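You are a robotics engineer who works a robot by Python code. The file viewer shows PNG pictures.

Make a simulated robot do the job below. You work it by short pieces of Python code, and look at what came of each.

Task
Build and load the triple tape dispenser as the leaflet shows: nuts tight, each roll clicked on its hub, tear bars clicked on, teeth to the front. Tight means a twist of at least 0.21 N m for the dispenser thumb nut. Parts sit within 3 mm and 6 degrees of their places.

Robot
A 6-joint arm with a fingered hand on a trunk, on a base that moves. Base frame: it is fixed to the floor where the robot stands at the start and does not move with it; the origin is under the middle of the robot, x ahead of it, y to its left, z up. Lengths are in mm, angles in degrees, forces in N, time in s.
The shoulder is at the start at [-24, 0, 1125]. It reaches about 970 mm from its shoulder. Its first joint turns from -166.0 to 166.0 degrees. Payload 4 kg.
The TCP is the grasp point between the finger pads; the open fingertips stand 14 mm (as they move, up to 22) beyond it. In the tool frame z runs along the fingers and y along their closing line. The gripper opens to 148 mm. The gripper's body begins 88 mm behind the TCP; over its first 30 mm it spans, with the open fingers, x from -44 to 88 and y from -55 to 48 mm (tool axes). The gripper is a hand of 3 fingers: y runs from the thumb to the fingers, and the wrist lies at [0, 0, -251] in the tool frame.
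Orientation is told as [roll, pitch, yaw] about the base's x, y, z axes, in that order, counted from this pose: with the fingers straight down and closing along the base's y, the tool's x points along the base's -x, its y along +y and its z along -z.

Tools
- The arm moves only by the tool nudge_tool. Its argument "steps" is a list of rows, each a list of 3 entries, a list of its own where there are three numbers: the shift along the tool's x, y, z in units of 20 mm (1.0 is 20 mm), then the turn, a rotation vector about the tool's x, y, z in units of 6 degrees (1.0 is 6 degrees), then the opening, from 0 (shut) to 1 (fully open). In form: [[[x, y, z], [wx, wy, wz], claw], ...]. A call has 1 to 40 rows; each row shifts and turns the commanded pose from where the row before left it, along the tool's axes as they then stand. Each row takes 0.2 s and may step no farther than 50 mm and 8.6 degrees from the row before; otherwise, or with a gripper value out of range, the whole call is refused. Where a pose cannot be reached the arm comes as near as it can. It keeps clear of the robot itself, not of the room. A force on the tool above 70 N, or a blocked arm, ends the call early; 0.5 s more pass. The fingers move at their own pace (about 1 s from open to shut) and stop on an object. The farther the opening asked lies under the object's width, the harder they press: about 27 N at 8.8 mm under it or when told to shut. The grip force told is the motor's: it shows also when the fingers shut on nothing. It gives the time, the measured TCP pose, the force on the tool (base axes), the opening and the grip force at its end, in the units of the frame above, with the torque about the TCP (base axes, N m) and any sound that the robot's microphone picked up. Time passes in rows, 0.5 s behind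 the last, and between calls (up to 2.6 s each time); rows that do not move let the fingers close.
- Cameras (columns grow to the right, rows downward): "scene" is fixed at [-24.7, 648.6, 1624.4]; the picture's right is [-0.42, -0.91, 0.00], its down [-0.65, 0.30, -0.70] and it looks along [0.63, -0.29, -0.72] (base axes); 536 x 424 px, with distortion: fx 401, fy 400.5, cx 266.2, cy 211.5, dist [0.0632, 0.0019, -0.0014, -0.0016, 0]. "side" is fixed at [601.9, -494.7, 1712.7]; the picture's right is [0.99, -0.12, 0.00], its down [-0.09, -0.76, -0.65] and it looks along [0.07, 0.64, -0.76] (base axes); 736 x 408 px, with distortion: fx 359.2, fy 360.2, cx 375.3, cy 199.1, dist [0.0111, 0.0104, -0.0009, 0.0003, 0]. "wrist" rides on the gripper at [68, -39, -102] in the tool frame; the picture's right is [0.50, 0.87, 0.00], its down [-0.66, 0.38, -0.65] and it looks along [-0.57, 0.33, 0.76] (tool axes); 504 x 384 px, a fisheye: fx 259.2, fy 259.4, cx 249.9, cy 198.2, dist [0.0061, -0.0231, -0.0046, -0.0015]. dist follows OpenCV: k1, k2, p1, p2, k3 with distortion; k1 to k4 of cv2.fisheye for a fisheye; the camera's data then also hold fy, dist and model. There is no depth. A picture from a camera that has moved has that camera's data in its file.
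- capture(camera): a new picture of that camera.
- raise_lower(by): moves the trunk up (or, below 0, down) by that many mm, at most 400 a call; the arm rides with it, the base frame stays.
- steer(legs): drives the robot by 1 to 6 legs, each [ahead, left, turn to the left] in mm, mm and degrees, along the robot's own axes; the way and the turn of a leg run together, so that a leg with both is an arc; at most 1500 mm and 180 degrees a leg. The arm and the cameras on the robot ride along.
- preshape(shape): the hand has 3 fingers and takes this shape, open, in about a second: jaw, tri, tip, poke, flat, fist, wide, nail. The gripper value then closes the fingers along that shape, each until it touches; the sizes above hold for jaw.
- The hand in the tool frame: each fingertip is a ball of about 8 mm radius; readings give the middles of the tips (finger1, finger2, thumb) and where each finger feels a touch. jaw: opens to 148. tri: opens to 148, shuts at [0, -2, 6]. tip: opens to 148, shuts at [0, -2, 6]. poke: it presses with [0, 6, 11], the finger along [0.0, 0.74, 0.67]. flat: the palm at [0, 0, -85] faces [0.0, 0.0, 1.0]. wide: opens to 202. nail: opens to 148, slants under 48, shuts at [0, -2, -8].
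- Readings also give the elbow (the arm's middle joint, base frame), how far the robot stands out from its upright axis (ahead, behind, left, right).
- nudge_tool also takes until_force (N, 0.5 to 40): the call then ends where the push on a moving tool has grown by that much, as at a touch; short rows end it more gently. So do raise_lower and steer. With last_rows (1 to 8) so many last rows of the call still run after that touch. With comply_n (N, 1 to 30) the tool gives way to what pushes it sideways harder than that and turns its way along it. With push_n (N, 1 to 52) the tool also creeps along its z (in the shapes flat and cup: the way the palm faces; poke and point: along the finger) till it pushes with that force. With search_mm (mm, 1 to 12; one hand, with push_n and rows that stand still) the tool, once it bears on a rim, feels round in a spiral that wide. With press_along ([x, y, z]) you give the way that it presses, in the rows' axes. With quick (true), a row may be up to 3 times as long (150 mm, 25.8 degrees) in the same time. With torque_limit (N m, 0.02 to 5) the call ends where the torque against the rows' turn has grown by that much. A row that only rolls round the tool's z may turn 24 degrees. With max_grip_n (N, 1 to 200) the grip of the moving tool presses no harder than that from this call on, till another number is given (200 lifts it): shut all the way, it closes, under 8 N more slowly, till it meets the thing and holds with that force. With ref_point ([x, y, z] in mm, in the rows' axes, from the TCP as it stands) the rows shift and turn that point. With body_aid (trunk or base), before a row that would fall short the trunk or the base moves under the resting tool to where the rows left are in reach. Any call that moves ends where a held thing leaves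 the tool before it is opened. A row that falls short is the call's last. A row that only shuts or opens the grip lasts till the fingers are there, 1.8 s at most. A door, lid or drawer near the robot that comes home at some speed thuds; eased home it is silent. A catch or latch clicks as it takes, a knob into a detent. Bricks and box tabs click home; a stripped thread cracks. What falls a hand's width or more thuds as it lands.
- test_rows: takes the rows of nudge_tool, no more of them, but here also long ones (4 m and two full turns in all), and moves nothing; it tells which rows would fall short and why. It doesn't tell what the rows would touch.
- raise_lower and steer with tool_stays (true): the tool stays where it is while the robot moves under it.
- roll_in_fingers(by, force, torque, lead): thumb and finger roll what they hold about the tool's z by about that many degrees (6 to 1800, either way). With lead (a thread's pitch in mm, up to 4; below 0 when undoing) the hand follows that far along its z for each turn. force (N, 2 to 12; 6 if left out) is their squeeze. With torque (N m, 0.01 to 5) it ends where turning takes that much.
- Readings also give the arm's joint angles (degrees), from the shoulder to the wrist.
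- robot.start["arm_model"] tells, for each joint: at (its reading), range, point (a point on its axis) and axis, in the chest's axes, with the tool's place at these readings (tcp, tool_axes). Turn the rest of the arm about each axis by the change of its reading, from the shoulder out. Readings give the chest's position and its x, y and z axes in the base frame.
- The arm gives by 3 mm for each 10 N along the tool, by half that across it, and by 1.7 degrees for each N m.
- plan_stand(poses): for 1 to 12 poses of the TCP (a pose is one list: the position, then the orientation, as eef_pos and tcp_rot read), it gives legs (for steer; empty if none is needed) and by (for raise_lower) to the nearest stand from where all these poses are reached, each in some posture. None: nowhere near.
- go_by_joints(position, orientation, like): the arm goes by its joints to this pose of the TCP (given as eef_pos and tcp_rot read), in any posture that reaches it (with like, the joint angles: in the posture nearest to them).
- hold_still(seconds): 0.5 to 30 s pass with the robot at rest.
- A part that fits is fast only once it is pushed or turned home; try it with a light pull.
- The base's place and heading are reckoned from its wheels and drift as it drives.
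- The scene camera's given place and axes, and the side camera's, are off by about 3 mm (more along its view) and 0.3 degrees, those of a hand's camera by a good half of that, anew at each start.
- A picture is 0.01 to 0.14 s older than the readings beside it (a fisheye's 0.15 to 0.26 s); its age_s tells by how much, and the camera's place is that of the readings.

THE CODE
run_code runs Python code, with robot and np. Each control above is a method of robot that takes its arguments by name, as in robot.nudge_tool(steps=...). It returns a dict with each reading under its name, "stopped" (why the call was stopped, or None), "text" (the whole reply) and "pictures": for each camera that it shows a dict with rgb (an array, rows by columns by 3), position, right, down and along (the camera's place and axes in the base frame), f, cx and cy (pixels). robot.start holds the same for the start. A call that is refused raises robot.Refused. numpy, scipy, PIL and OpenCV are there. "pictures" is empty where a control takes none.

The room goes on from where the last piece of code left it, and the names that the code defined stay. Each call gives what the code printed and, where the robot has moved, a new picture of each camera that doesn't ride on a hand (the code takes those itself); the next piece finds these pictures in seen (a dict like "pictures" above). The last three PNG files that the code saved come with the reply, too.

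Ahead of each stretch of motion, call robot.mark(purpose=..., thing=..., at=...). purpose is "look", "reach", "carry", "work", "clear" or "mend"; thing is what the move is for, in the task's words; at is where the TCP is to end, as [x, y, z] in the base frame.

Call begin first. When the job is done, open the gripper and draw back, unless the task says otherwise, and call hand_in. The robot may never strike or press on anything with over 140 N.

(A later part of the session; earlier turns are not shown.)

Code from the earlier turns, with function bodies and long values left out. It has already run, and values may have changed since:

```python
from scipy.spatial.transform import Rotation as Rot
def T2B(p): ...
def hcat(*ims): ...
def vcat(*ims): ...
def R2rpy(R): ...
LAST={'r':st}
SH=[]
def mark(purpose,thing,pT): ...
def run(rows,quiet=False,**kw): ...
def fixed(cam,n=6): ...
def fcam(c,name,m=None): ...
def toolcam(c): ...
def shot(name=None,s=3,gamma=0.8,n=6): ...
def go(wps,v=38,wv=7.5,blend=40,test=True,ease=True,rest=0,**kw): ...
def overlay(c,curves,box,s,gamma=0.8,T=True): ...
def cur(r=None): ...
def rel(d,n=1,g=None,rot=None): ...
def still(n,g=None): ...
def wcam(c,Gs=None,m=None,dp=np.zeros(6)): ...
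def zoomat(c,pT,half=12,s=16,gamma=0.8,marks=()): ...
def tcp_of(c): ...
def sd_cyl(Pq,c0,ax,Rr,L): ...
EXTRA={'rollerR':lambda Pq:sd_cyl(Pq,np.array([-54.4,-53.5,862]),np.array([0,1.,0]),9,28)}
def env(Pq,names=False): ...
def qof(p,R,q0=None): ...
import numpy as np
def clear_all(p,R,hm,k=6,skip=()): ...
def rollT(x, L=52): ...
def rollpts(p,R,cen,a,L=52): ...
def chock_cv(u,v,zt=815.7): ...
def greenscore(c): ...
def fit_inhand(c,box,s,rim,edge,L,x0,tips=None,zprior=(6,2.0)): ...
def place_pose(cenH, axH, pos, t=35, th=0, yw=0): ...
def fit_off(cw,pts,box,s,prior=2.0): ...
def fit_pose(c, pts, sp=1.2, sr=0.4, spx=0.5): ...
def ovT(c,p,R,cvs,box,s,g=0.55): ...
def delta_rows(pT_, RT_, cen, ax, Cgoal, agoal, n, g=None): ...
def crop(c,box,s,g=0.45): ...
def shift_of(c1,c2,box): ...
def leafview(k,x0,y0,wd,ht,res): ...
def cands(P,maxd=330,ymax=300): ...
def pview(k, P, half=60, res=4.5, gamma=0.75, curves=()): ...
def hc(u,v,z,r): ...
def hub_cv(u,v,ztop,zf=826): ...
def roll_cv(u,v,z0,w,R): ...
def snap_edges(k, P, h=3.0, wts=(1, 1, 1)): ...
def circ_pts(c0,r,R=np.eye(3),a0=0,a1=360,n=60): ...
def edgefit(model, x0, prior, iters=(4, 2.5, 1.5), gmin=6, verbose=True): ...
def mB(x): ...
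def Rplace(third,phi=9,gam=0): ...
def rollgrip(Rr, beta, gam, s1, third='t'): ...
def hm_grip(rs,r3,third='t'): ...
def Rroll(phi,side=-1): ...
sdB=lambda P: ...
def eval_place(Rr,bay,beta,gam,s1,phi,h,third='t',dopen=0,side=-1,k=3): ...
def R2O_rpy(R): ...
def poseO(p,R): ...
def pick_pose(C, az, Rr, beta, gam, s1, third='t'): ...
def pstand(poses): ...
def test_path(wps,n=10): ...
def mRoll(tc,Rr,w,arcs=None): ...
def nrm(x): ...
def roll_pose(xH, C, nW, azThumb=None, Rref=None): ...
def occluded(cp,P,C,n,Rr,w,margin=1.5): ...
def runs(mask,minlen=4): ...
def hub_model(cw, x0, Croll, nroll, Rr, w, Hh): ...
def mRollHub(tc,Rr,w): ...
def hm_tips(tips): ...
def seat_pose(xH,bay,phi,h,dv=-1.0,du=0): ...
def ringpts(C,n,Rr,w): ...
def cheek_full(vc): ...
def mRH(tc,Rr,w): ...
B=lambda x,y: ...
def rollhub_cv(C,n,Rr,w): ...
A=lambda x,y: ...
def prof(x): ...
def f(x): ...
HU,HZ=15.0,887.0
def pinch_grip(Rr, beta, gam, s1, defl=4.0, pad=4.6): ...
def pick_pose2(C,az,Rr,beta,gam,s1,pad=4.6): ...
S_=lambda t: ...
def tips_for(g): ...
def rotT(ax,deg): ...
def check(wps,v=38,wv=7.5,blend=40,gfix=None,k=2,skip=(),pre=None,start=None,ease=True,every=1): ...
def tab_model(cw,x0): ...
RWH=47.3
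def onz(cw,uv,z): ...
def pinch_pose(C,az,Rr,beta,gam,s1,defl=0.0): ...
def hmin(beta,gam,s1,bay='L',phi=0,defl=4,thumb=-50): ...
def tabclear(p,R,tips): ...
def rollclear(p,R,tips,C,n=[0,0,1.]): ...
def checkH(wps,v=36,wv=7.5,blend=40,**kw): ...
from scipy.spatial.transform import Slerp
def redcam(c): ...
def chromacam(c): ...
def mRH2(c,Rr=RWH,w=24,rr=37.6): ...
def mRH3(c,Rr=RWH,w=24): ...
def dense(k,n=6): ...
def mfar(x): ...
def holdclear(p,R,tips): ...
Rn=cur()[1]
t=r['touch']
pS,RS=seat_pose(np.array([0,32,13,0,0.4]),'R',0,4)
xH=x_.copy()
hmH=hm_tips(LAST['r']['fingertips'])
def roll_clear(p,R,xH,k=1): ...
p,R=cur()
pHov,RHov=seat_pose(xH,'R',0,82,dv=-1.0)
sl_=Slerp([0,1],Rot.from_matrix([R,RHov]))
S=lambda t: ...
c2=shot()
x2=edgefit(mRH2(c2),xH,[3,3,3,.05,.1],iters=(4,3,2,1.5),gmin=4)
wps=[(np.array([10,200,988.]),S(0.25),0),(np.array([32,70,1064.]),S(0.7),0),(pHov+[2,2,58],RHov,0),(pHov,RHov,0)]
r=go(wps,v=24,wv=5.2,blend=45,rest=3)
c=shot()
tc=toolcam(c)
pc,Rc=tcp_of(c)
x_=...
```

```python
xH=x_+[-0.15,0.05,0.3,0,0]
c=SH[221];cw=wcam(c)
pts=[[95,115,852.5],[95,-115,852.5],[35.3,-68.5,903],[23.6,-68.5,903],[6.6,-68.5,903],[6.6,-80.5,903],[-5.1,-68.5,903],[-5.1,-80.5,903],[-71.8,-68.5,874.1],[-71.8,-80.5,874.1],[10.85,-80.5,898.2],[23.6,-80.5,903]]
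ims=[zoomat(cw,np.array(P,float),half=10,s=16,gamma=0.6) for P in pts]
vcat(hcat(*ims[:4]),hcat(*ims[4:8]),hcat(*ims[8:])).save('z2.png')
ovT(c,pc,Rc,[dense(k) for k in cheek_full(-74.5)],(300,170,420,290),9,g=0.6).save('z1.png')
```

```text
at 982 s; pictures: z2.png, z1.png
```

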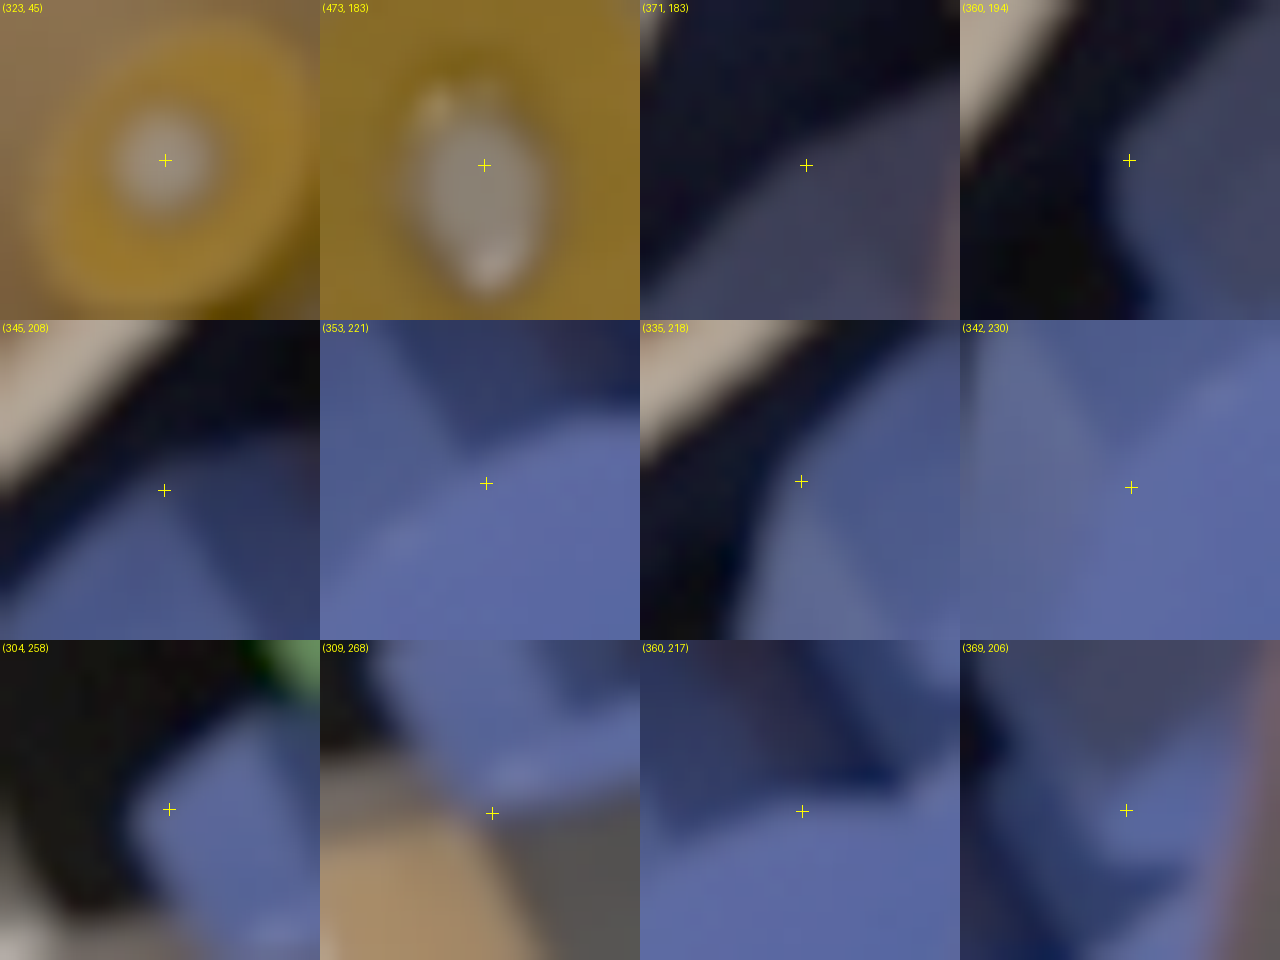

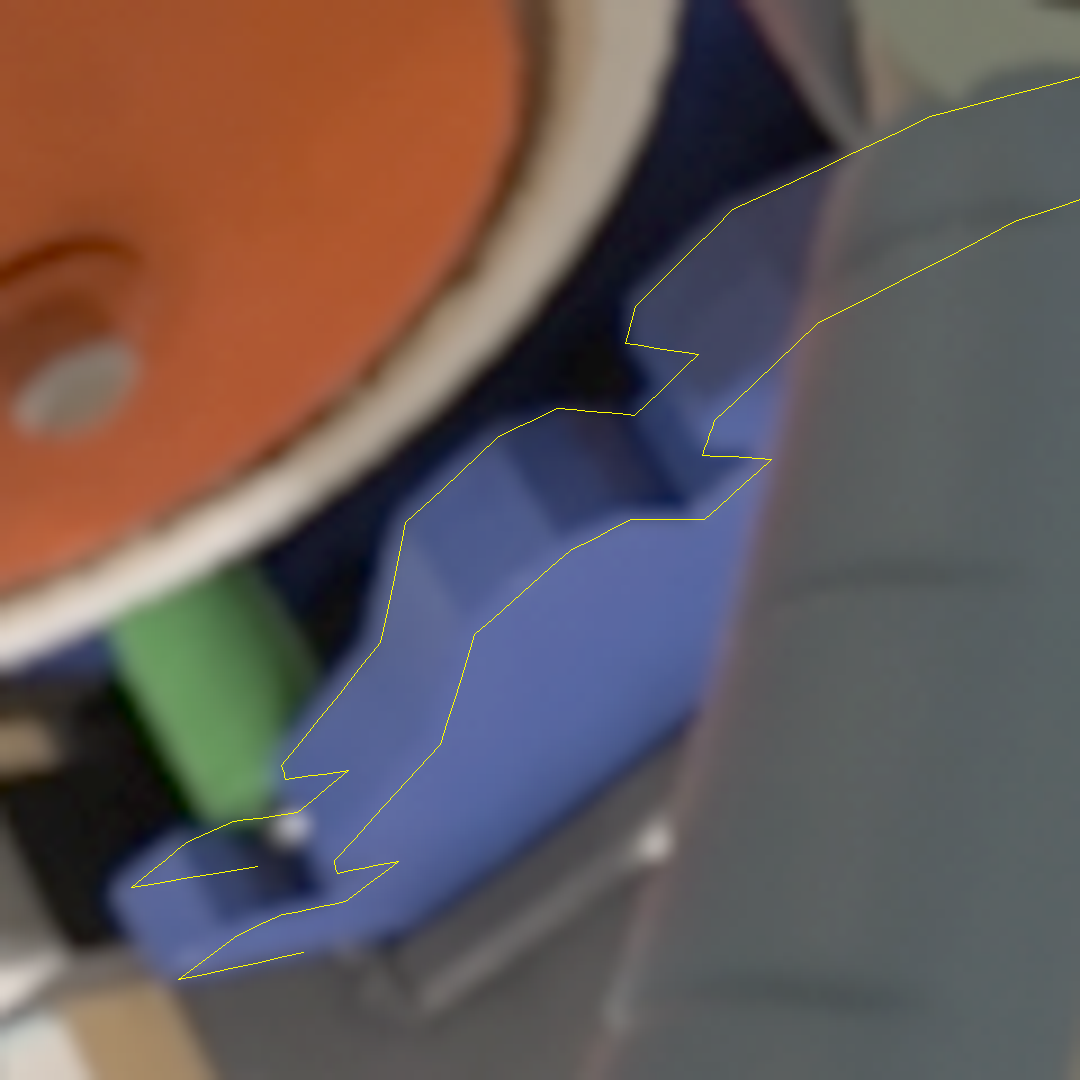

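```python
pc,Rc=tcp_of(SH[221])
rw1,pn,Rn=delta_rows(pc,Rc,xH[:3],nrm(xH),[HU,-53.2,HZ+70],[0,-1.,0],4)
print(pn,R2rpy(Rn),qof(pn,Rn)[0])
r=run(rw1+rel([0,0,-42],8)+still(2),until_force=2.5)
c=shot();tc=toolcam(c);pc,Rc=tcp_of(c)
def mRH4(c,Rr=RWH,w=24):
    m=mRH2(c,Rr,w)
    return lambda x:[m(x)[i] for i in (0,3)]+[(m(x)[2][0],m(x)[2][1][:12]),(m(x)[2][0],m(x)[2][1][-10:])]
x_=edgefit(mRH4(c),xH,[1,1,1,.02,.06],iters=(3,2.5,2,1.5),gmin=4);print(np.degrees(np.arctan(x_[3:])))
print(pc+Rc@x_[:3],Rc@nrm(x_),pc+Rc@xH[:3],Rc@nrm(xH))
ovT(c,pc,Rc,[dense(k) for k in cheek_full(-74.5)]+[pc+T2B(P)@Rc.T for _,P in mRH4(c)(x_)],(200,80,440,320),5,g=0.6).save('z2.png')
```

```text
[ 15.61 -55.12 990.92] [-70.32  -0.11 179.68] [ 45.84  50.79  81.31  43.59 105.54  24.98]
t 986.5 T pos [ 15.  -52.5 976.8] rpy [ -70.3    0.2 -180. ] F(T) [ 0.7 -0.2 -0.7] M(T) [ 0.01 -0.    0.  ] w 84.8 grip 12.2 stop: stopped in row 9: the force on the tool changed by as much as was asked; the commanded pose now lies on the row's line, as far along as the tool got
   tips [[50.7, 21.6, 5.8], [-50.0, 21.2, 5.7], [-0.4, -46.4, 6.1]] q [45.5, 51.9, 0.0, 81.6, 43.3, 104.3, 23.7] {'touch': [[45.6, 20.8, 5.5], [-44.4, 21.0, 6.1], None], "joints allow a turn about the tool's z of": [140.0, -190.0], 'stops so far': 1, 'stopped in row 9': "the force on the tool changed by as much as was asked; the commanded pose now lies on the row's line, as far along as the tool got"}
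shot 222 6 cam [ 760.9  128.7 1046.4]
fit [-0.21 29.43 12.97  0.    0.39] n [38, 24, 12, 10] med res 0.20854218877290567
[ 0.1  21.11]
[ 14.77 -50.61 944.21] [-0.   -1.   -0.02] [ 14.43 -51.   942.36] [ 0. -1.  0.]
at 989 s; pictures: scene, side, z2.png
```

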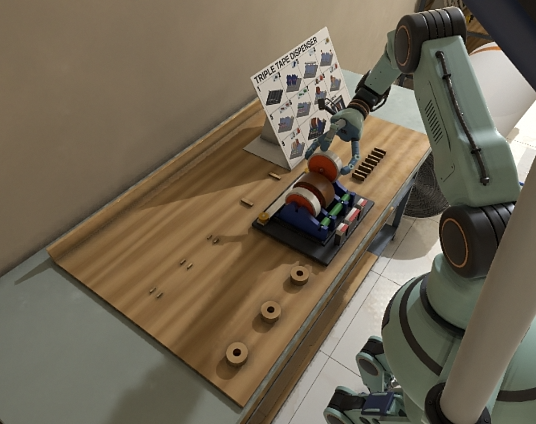

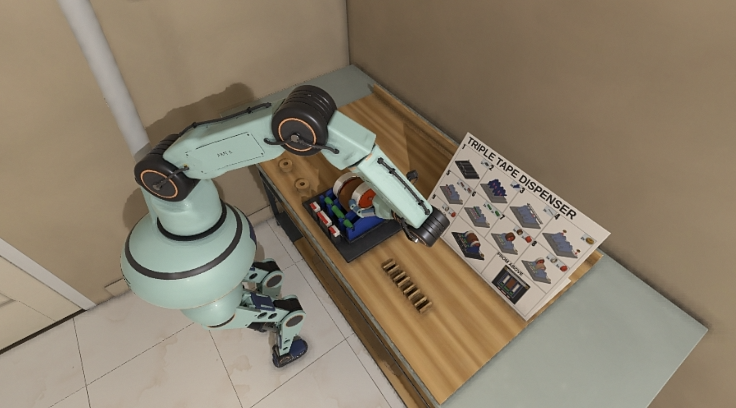

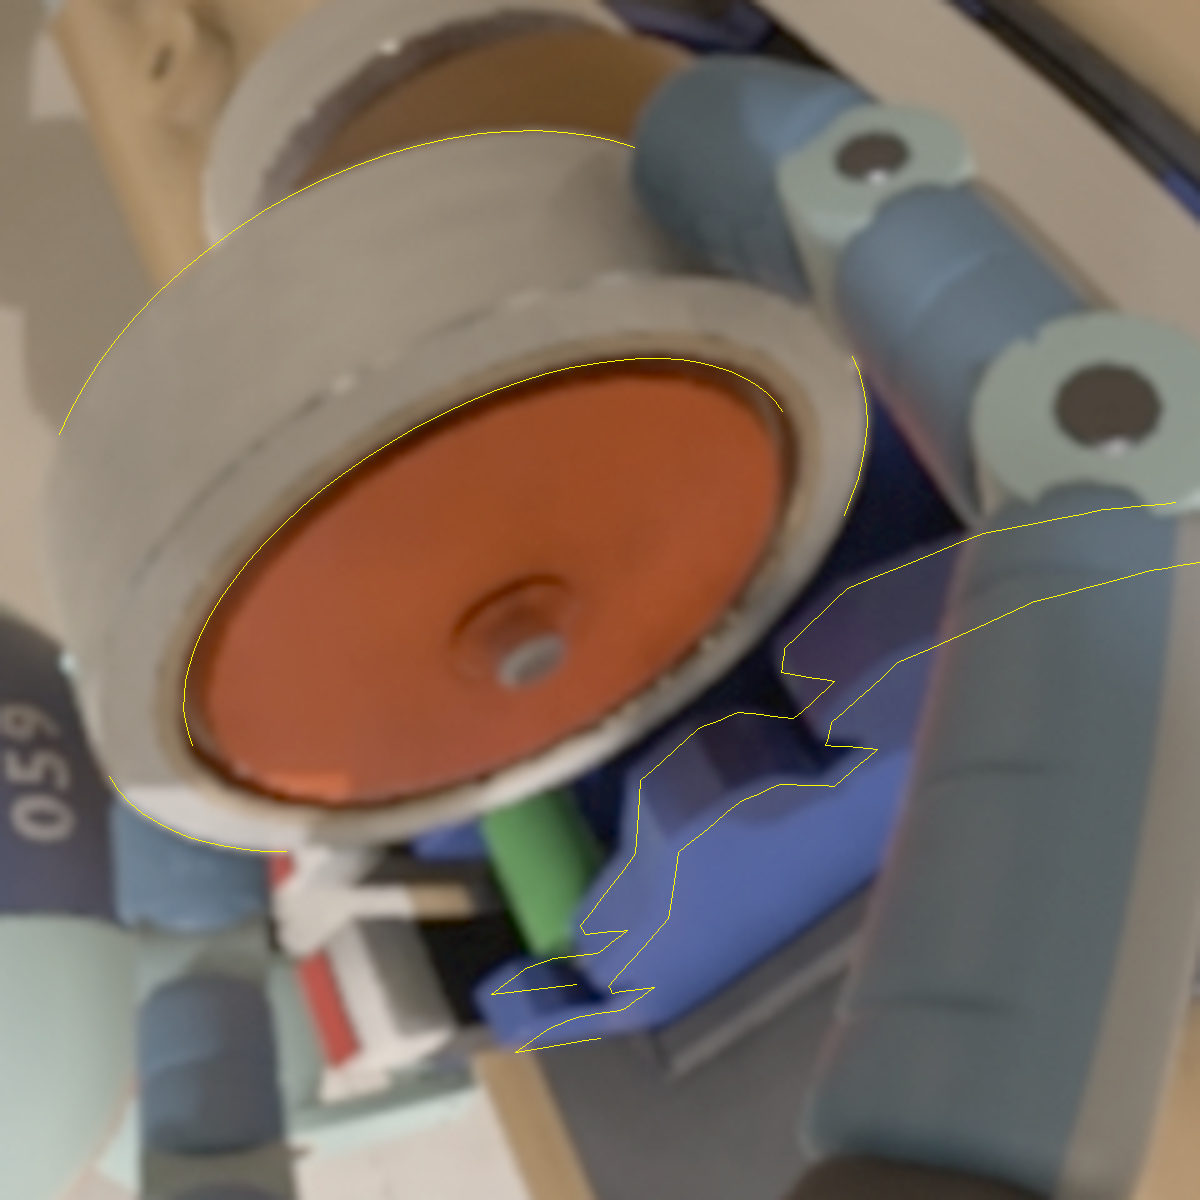

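```python
r=run(rel([0,-0.3,3],1)+rel([0.3,-2.0,0.5],1)+still(2))
c=shot();tc=toolcam(c);pc,Rc=tcp_of(c)
x_=edgefit(mRH2(c),xH,[3,3,3,.05,.1],iters=(4,3,2,1.5),gmin=4);print(np.degrees(np.arctan(x_[3:])))
xH=x_+[-0.15,0.05,0.3,0,0]
print(pc+Rc@xH[:3],Rc@nrm(xH))
cw=wcam(c)
pts=[[35.3,-68.5,903],[23.6,-68.5,903],[6.6,-68.5,903],[6.6,-80.5,903],[-5.1,-68.5,903],[-5.1,-80.5,903],[10.85,-80.5,898.2],[23.6,-80.5,903]]
ims=[zoomat(cw,np.array(P,float),half=10,s=16,gamma=0.5) for P in pts]
vcat(hcat(*ims[:4]),hcat(*ims[4:8])).save('z2.png')
```

```text
t 991.7 T pos [ 15.1 -55.2 980.7] rpy [ -70.3    0.2 -180. ] F(T) [ 0.   0.1 -1.3] M(T) [0.02 0.02 0.01] w 84.8 grip 11.7 stop: None
   tips [[50.7, 21.6, 5.8], [-50.0, 21.2, 5.7], [-0.4, -46.4, 6.1]] q [45.7, 51.7, 0.0, 81.2, 43.3, 104.9, 24.1] {'mean force': [-0.36, -0.32, -1.11], 'touch': [[46.0, 21.4, 5.7], [-45.3, 20.9, 6.1], None], "joints allow a turn about the tool's z of": [140.0, -190.0], 'stops so far': 1}
shot 223 6 cam [ 761.9  127.7 1052. ]
fit [-0.16 29.73 12.86  0.    0.37] n [38, 39, 49, 22] med res 0.25687636683259496
[ 0.1  20.48]
[ 14.81 -52.94 948.17] [ 0.   -1.   -0.01]
at 994 s; pictures: scene, side, z2.png
```

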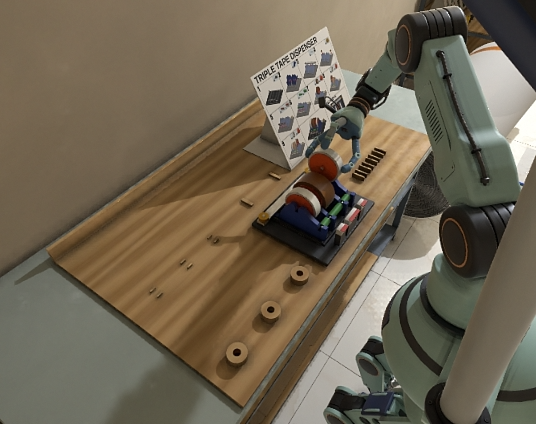

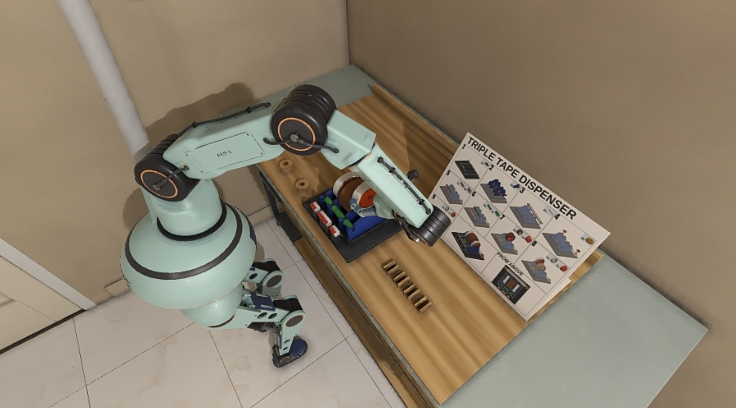

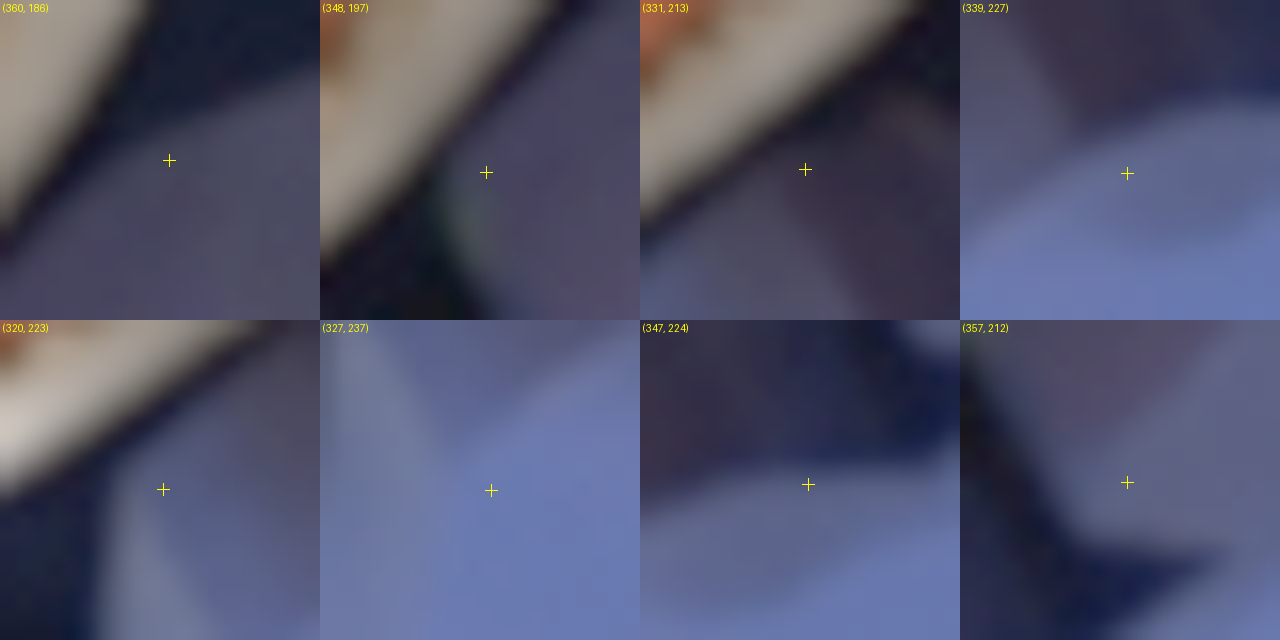

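```python
r=run(rel([0.5,-0.3,-8],3)+rel([0,0,-26],6)+still(2),until_force=2.0)
c=shot();tc=toolcam(c);pc,Rc=tcp_of(c);cw=wcam(c)
x_=edgefit(mRH4(c),xH,[1,1,1,.02,.06],iters=(3,2.5,2,1.5),gmin=4);print(np.degrees(np.arctan(x_[3:])))
print(pc+Rc@x_[:3],Rc@nrm(x_),pc+Rc@xH[:3],Rc@nrm(xH))
C_=pc+Rc@xH[:3];n_=Rc@nrm(xH);e1=np.array([1.,0,0]);Rm=np.c_[e1,np.cross(n_,e1),n_]
col=[circ_pts(C_+n_*12,7,Rm),circ_pts(C_+n_*18.3,3.6,Rm)]
box=(280,175,360,255)
hcat(ovT(c,pc,Rc,[dense(k) for k in cheek_full(-74.5)]+col,box,9,g=0.55),ovT(c,pc,Rc,[],box,9,g=0.55)).save('z2.png')
```

```text
t 998.5 T pos [ 15.8 -55.6 946.4] rpy [ -70.3    0.2 -180. ] F(T) [ 0.5  0.1 -1.3] M(T) [ 0.01  0.04 -0.02] w 84.8 grip 12.0 stop: None
   tips [[50.7, 21.6, 5.8], [-50.0, 21.2, 5.7], [-0.4, -46.4, 6.1]] q [45.3, 55.7, 0.0, 79.6, 43.2, 102.9, 22.6] {'mean force': [0.66, -0.09, -0.81], 'touch': [[46.0, 20.8, 6.2], [-45.2, 21.5, 6.3], None], "joints allow a turn about the tool's z of": [150.0, -190.0], 'stops so far': 1}
shot 224 6 cam [ 764.1  127.6 1017.2]
fit [-0.16 29.76 12.95  0.    0.37] n [38, 24, 12, 8] med res 0.25433309634478746
[ 0.11 20.43]
[ 15.9  -53.65 913.86] [ 0.   -1.   -0.01] [ 15.74 -53.47 913.77] [ 0.   -1.   -0.01]
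at 1001 s; pictures: scene, side, z2.png
```

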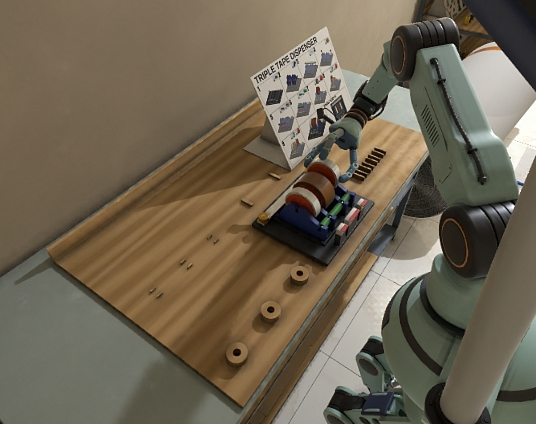

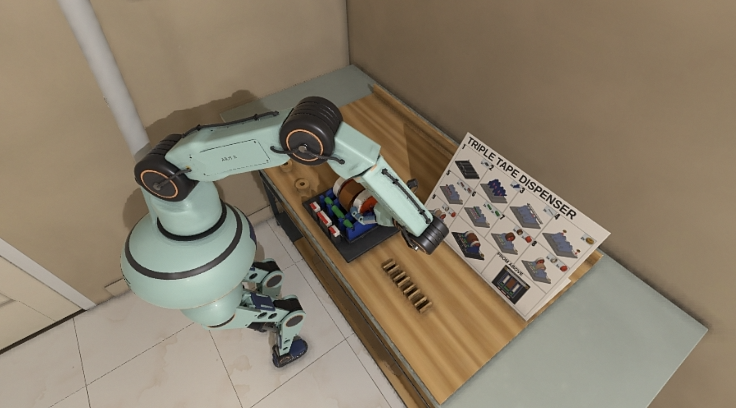

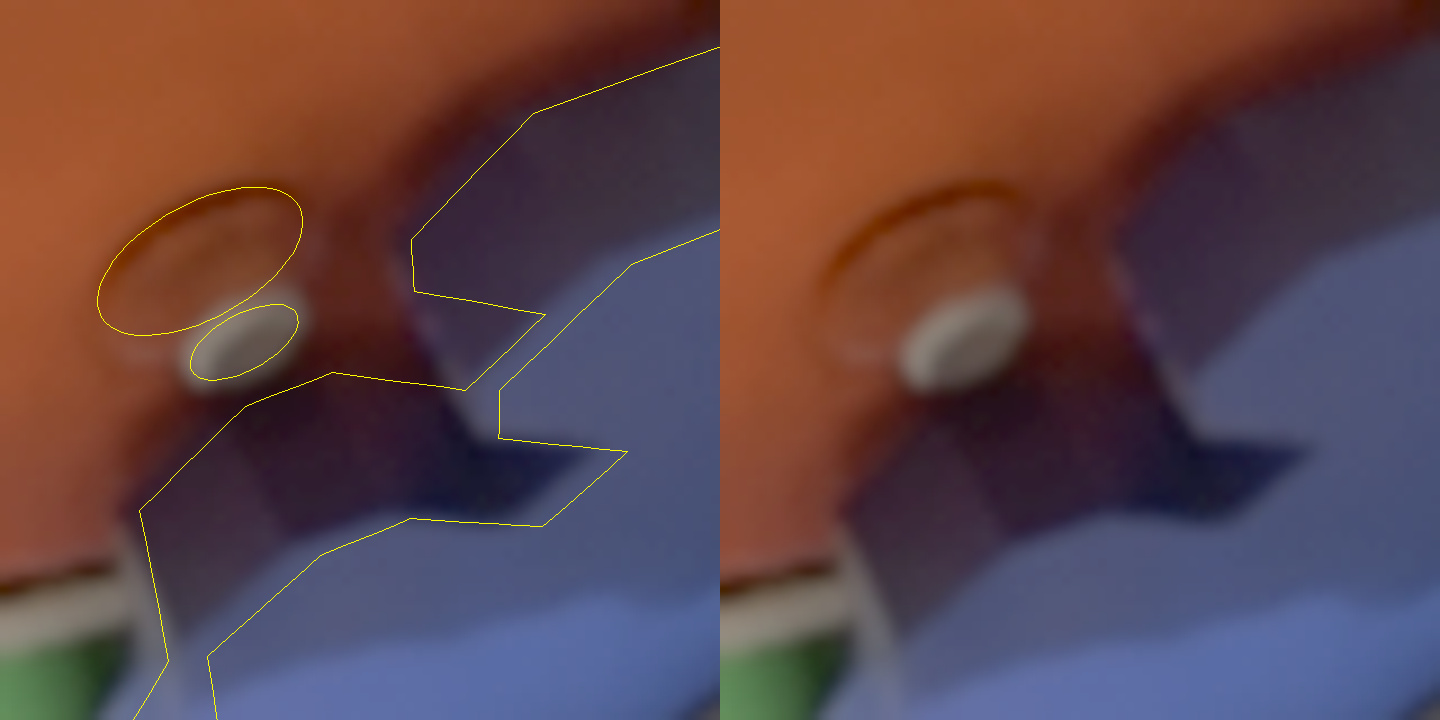

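```python
r=run(rel([-0.8,0.1,-5],2)+rel([0,0,-17],8)+still(2),until_force=2.5)
c=shot();tc=toolcam(c);pc,Rc=tcp_of(c);cw=wcam(c)
x_=edgefit(mRH4(c),xH,[1,1,1,.02,.06],iters=(3,2.5,2,1.5),gmin=4);print(np.degrees(np.arctan(x_[3:])))
print(pc+Rc@x_[:3],Rc@nrm(x_),pc+Rc@xH[:3],Rc@nrm(xH))
hcat(ovT(c,pc,Rc,[],(200,80,440,320),3.2,g=0.6),ovT(c,pc,Rc,[],(270,175,350,255),9.6,g=0.55)).save('z2.png')
```

```text
t 1005.3 T pos [ 15.9 -55.  924.8] rpy [ -70.3    0.2 -180. ] F(T) [-0.8  0.4 -0.7] M(T) [-0.02 -0.03  0.  ] w 84.9 grip 12.3 stop: None
   tips [[50.7, 21.6, 5.8], [-52.1, 20.9, 6.4], [-0.4, -46.4, 6.1]] q [45.1, 58.1, 0.0, 78.8, 43.1, 101.6, 21.4] {'mean force': [-0.37, -0.33, -0.76], 'touch': [[45.2, 21.6, 6.7], [-44.6, 21.3, 6.5], None], "joints allow a turn about the tool's z of": [150.0, -190.0], 'stops so far': 1}
shot 225 6 cam [763.3 127.5 993.9]
fit [-0.3  29.71 12.94  0.    0.37] n [38, 24, 12, 3] med res 0.2231586049970521
[ 0.01 20.1 ]
[ 15.7  -53.19 891.82] [-0.   -1.   -0.01] [ 15.69 -53.01 891.68] [-0.   -1.   -0.01]
at 1008 s; pictures: scene, side, z2.png
```

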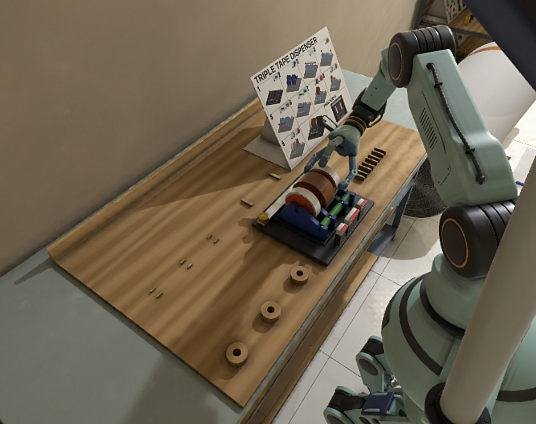

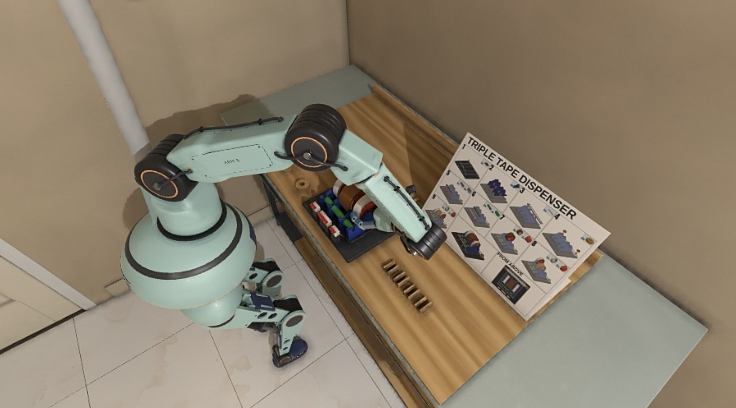

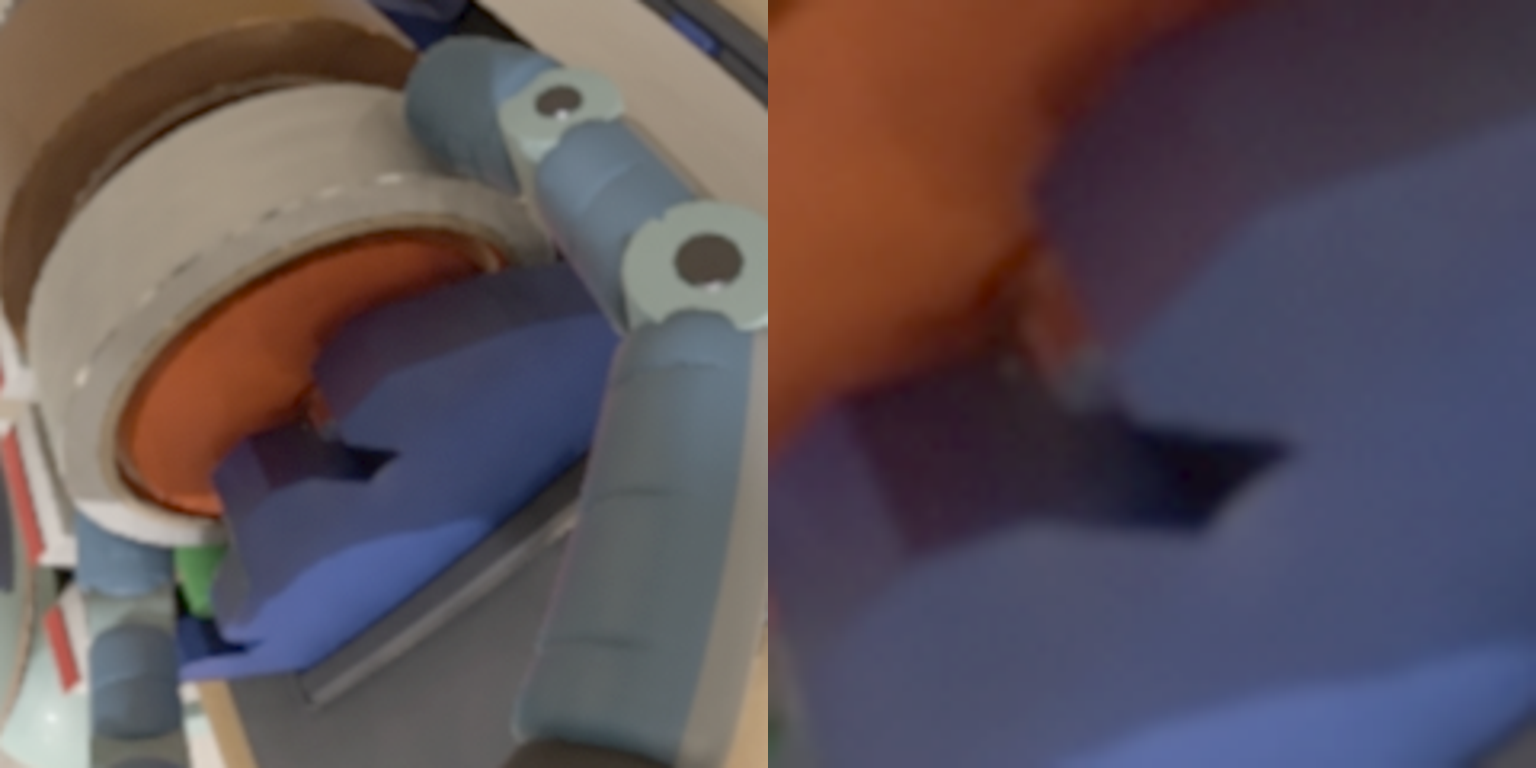

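```python
pt=pc+[0.3,-0.7,-2.4+2.5]
for r_ in (57,62,66,70):
    tp=[[r_*.866,r_/2,6],[-r_*.866,r_/2,6],[0,-r_,6]];cl=clear_all(pt,Rc,hm_tips(tp),3);print(r_,cl)
assert cl[0][0]>3
mark('clear','second white tape roll on its hub',cur()[0]+[0,0,3])
r=run(rel([0,0,2.5],1,g=124)+still(3,124))
print(r.get('heard'))
c=shot();tc=toolcam(c);pc,Rc=tcp_of(c)
CR_=np.array([HU+0.3,-53.4,HZ+2.3]);n0=Rc.T@[0,-1.,0];x0=np.r_[Rc.T@(CR_-pc),n0[0]/-n0[2],n0[1]/-n0[2]];print(x0)
x_=edgefit(mRH4(c),x0,[2,2,2,.02,.03],iters=(3,2.5,2,1.5),gmin=4);print(pc+Rc@x_[:3],Rc@nrm(x_))
hcat(overlay(tc,[P for _,P in mRH4(c)(x_)],(200,80,440,320),3.2,gamma=0.6),ovT(c,pc,Rc,[dense(k) for k in cheek_full(-74.5)],(270,175,350,255),9.6,g=0.55)).save('z2.png')
```

```text
57 [(8.0, 'b1', 'cheek-74'), (12.4, 'a1', 'cheek-74'), (17.7, 'b0', 'cheek-32')]
62 [(7.4, 'b1', 'cheek-74'), (14.5, 'a1', 'cheek-74'), (18.1, 'b0', 'cheek-32')]
66 [(6.9, 'b1', 'cheek-74'), (15.0, 'b0', 'rollerR'), (16.6, 'a1', 'cheek-74')]
70 [(6.5, 'b0', 'cheek-74'), (12.0, 'b0', 'rollerR'), (18.7, 'a1', 'cheek-74')]
t 1009.3 T pos [ 15.5 -54.8 926.6] rpy [ -70.3    0.2 -180. ] F(T) [ 0.3  1.2 -0.7] M(T) [ 0.02 -0.03  0.02] w 124.1 grip 0.1 stop: None
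   tips [[60.9, 35.2, 6.1], [-61.4, 35.0, 6.4], [0.5, -70.0, 6.1]] q [45.2, 57.8, 0.0, 79.0, 43.1, 101.7, 21.6] {'mean force': [-0.01, -0.17, -0.06], "joints allow a turn about the tool's z of": [150.0, -190.0], 'stops so far': 1}
None
shot 226 6 cam [762.9 128.3 997.2]
[-0.5  34.32 13.97  0.    0.36]
fit [-0.69 35.42 14.   -0.    0.36] n [37, 24, 12, 3] med res 0.20108001655386773
[ 15.11 -53.74 888.25] [-0. -1.  0.]
at 1009 s; pictures: scene, side, z2.png
```

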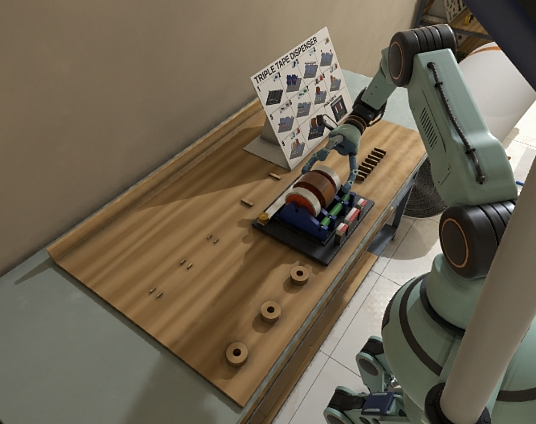

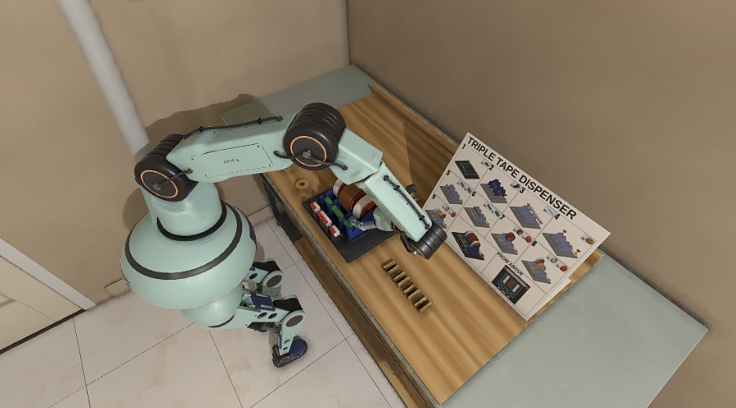

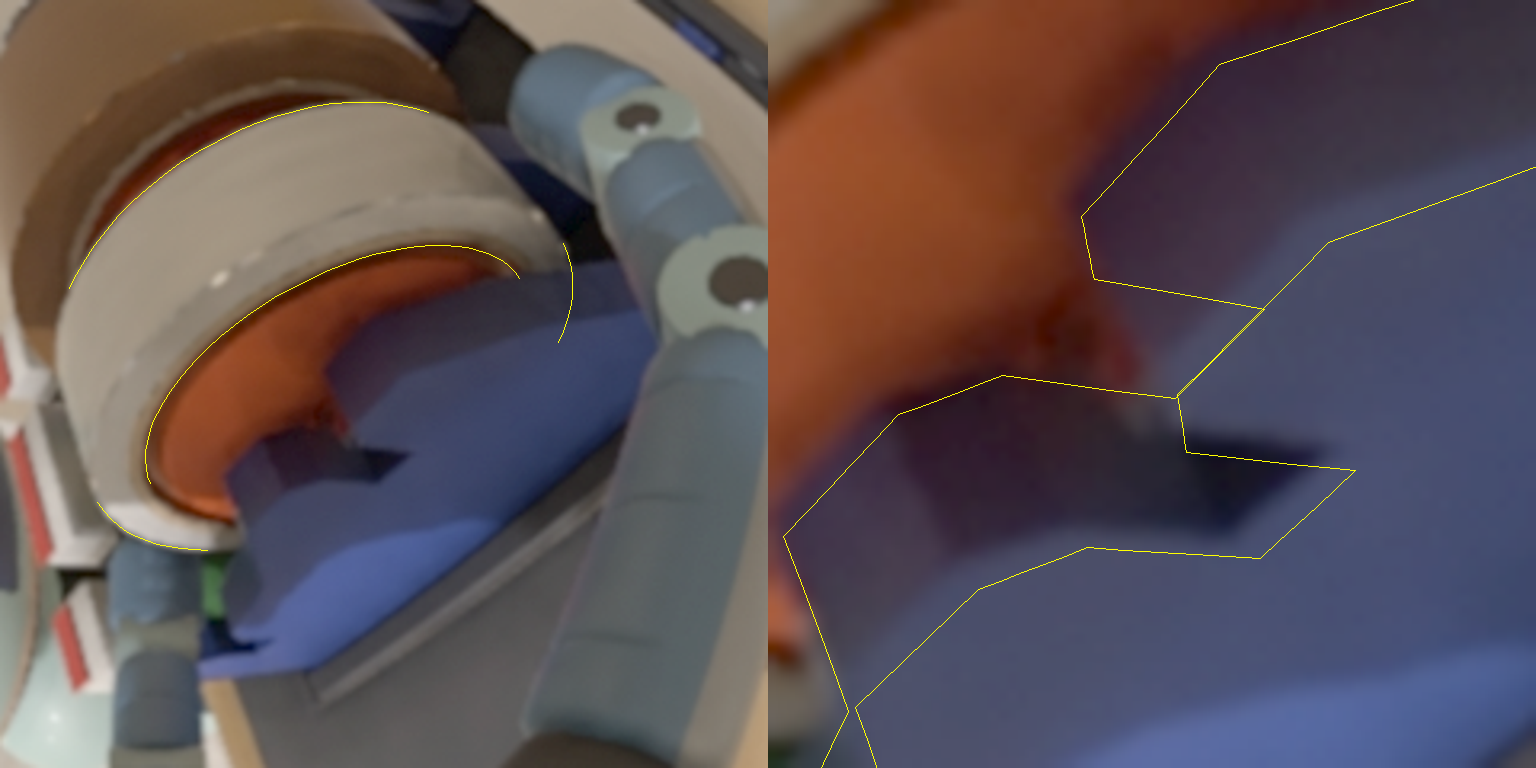

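```python
EXTRA['whiteR']=lambda P:sd_cyl(P,np.array([HU,-53.0,HZ]),np.array([0,1.,0]),47.3,26.5)
p,R=cur()
w1=[(p+[0,-2,20],R,124),(p+[0,-5,42],R,124)]
o1,r1=check(w1,v=15,blend=6,ease=False)
RE=rotT([1,0,0],-32)@R;print(R2rpy(RE))
w2=[(p+[0,-8,90],rotT([1,0,0],-8)@R,140),(np.array([5,-55,1095.]),RE,140)]
o2,r2=check(w2,start=(w1[-1][0],R),pre=r1)
```

```text
0 [ 16. -56. 941.] [ -70.    0. -180.] 124 [ 45.  57.  79.  43. 103.  22.] [(7.7, 'b0', 'whiteR'), (9.1, 'a0', 'whiteR')]
1 [ 16. -58. 955.] [ -70.    0. -180.] 124 [ 46.  55.  79.  43. 104.  23.] [(13.4, 'b0', 'whiteR'), (14.7, 'a0', 'whiteR')]
2 [ 16. -60. 969.] [ -70.    0. -180.] 124 [ 46.  54.  79.  43. 105.  24.] [(21.2, 'b0', 'whiteR'), (22.5, 'a0', 'whiteR')]
every row is in reach
[ -38.3     0.16 -179.88]
0 [ 16. -61. 987.] [ -67.    0. -180.] 140 [ 46.  50.  81.  42. 104.  25.] [(36.2, 'b0', 'whiteR'), (37.5, 'a0', 'whiteR')]
1 [  15.  -62. 1011.] [ -61.    0. -180.] 140 [ 46.  44.  84.  40. 101.  26.] [(55.3, 'b0', 'whiteR'), (55.7, 'a0', 'whiteR')]
2 [  13.  -61. 1037.] [ -55.    0. -180.] 140 [45. 38. 87. 38. 97. 29.] [(77.9, 'a0', 'whiteR'), (79.8, 'b0', 'whiteR')]
3 [   9.  -58. 1064.] [ -48.    0. -180.] 140 [44. 31. 89. 35. 94. 31.] [(102.7, 'a0', 'whiteR'), (107.2, 'b0', 'whiteR')]
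4 [   6.  -56. 1086.] [ -41.    0. -180.] 140 [43. 25. 92. 32. 91. 34.] [(124.9, 'a0', 'whiteR'), (130.8, 'a0', 'brown')]
5 [   5.  -55. 1095.] [ -38.    0. -180.] 140 [43. 23. 92. 31. 90. 35.] [(134.0, 'a0', 'whiteR'), (139.4, 'a0', 'brown')]
every row is in reach
at 1009 s; pictures: scene, side
```

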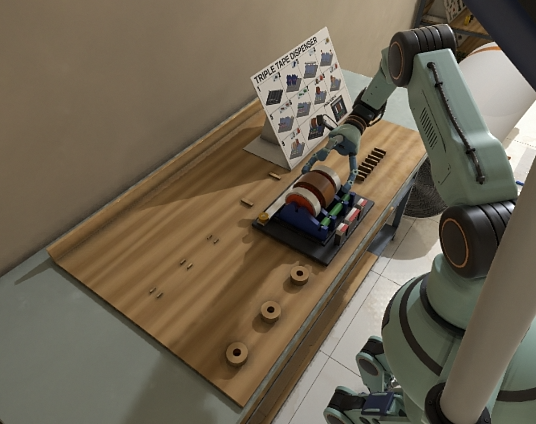

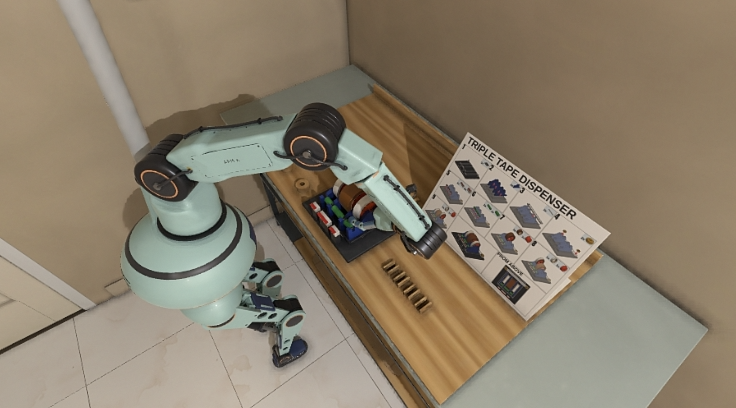

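```python
pE=np.array([-70,-50,1085.])
w2=[(p+[-3,-8,90],rotT([1,0,0],-8)@R,140),(pE,RE,140)]
o2,r2=check(w2,start=(w1[-1][0],R),pre=r1)
mark('clear','tape dispenser',pE)
r=run(r1+r2+still(3,140))
c=shot();pc,Rc=tcp_of(c)
ovT(c,pc,Rc,[],(0,0,504,384),2.8,g=0.6).save('z2.png')
cs=fcam(fixed('scene'),'scene');cd=fcam(fixed('side'),'side')
hcat(overlay(cs,[],(240,150,390,275),5.2,gamma=0.7),overlay(cd,[],(290,155,425,275),5.4,gamma=0.7)).save('z1.png')
```

```text
0 [ 14. -61. 987.] [ -67.    0. -180.] 140 [ 46.  50.  81.  42. 103.  25.] [(36.7, 'a0', 'whiteR'), (37.1, 'b0', 'whiteR')]
1 [   8.  -61. 1013.] [ -61.    0. -180.] 140 [ 46.  43.  85.  40. 100.  26.] [(53.2, 'a0', 'whiteR'), (61.4, 'b0', 'whiteR')]
2 [ -13.  -59. 1038.] [ -55.    0. -180.] 140 [47. 35. 91. 36. 96. 26.] [(67.9, 'a0', 'whiteR'), (78.8, 'a0', 'brown')]
3 [ -37.  -55. 1058.] [ -48.    0. -180.] 140 [48. 27. 98. 33. 92. 26.] [(84.6, 'a0', 'whiteR'), (93.0, 'a0', 'brown')]
4 [ -61.  -51. 1077.] [ -41.    0. -180.] 140 [ 49.  20. 103.  29.  88.  27.] [(105.9, 'a0', 'whiteR'), (112.0, 'a0', 'brown')]
5 [ -70.  -50. 1085.] [ -38.    0. -180.] 140 [ 49.  17. 105.  28.  86.  27.] [(115.5, 'a0', 'whiteR'), (120.8, 'a0', 'brown')]
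every row is in reach
t 1011.9 T pos [ -70.3  -49.4 1084.6] rpy [-38.7   0.2 179.9] F(T) [-0.4 -0.5 -0.8] M(T) [-0.02  0.    0.01] w 139.8 grip 0.1 stop: None
   tips [[67.5, 38.9, 6.2], [-68.0, 39.2, 6.4], [0.3, -78.0, 5.7]] q [49.0, 16.7, 0.0, 105.4, 28.1, 86.5, 27.0] {'mean force': [-0.28, 0.4, 0.1], "joints allow a turn about the tool's z of": [140.0, -200.0], 'stops so far': 1}
shot 227 6 cam [ 660.6  133.1 1188. ]
at 1012 s; pictures: scene, side, z2.png, z1.png
```

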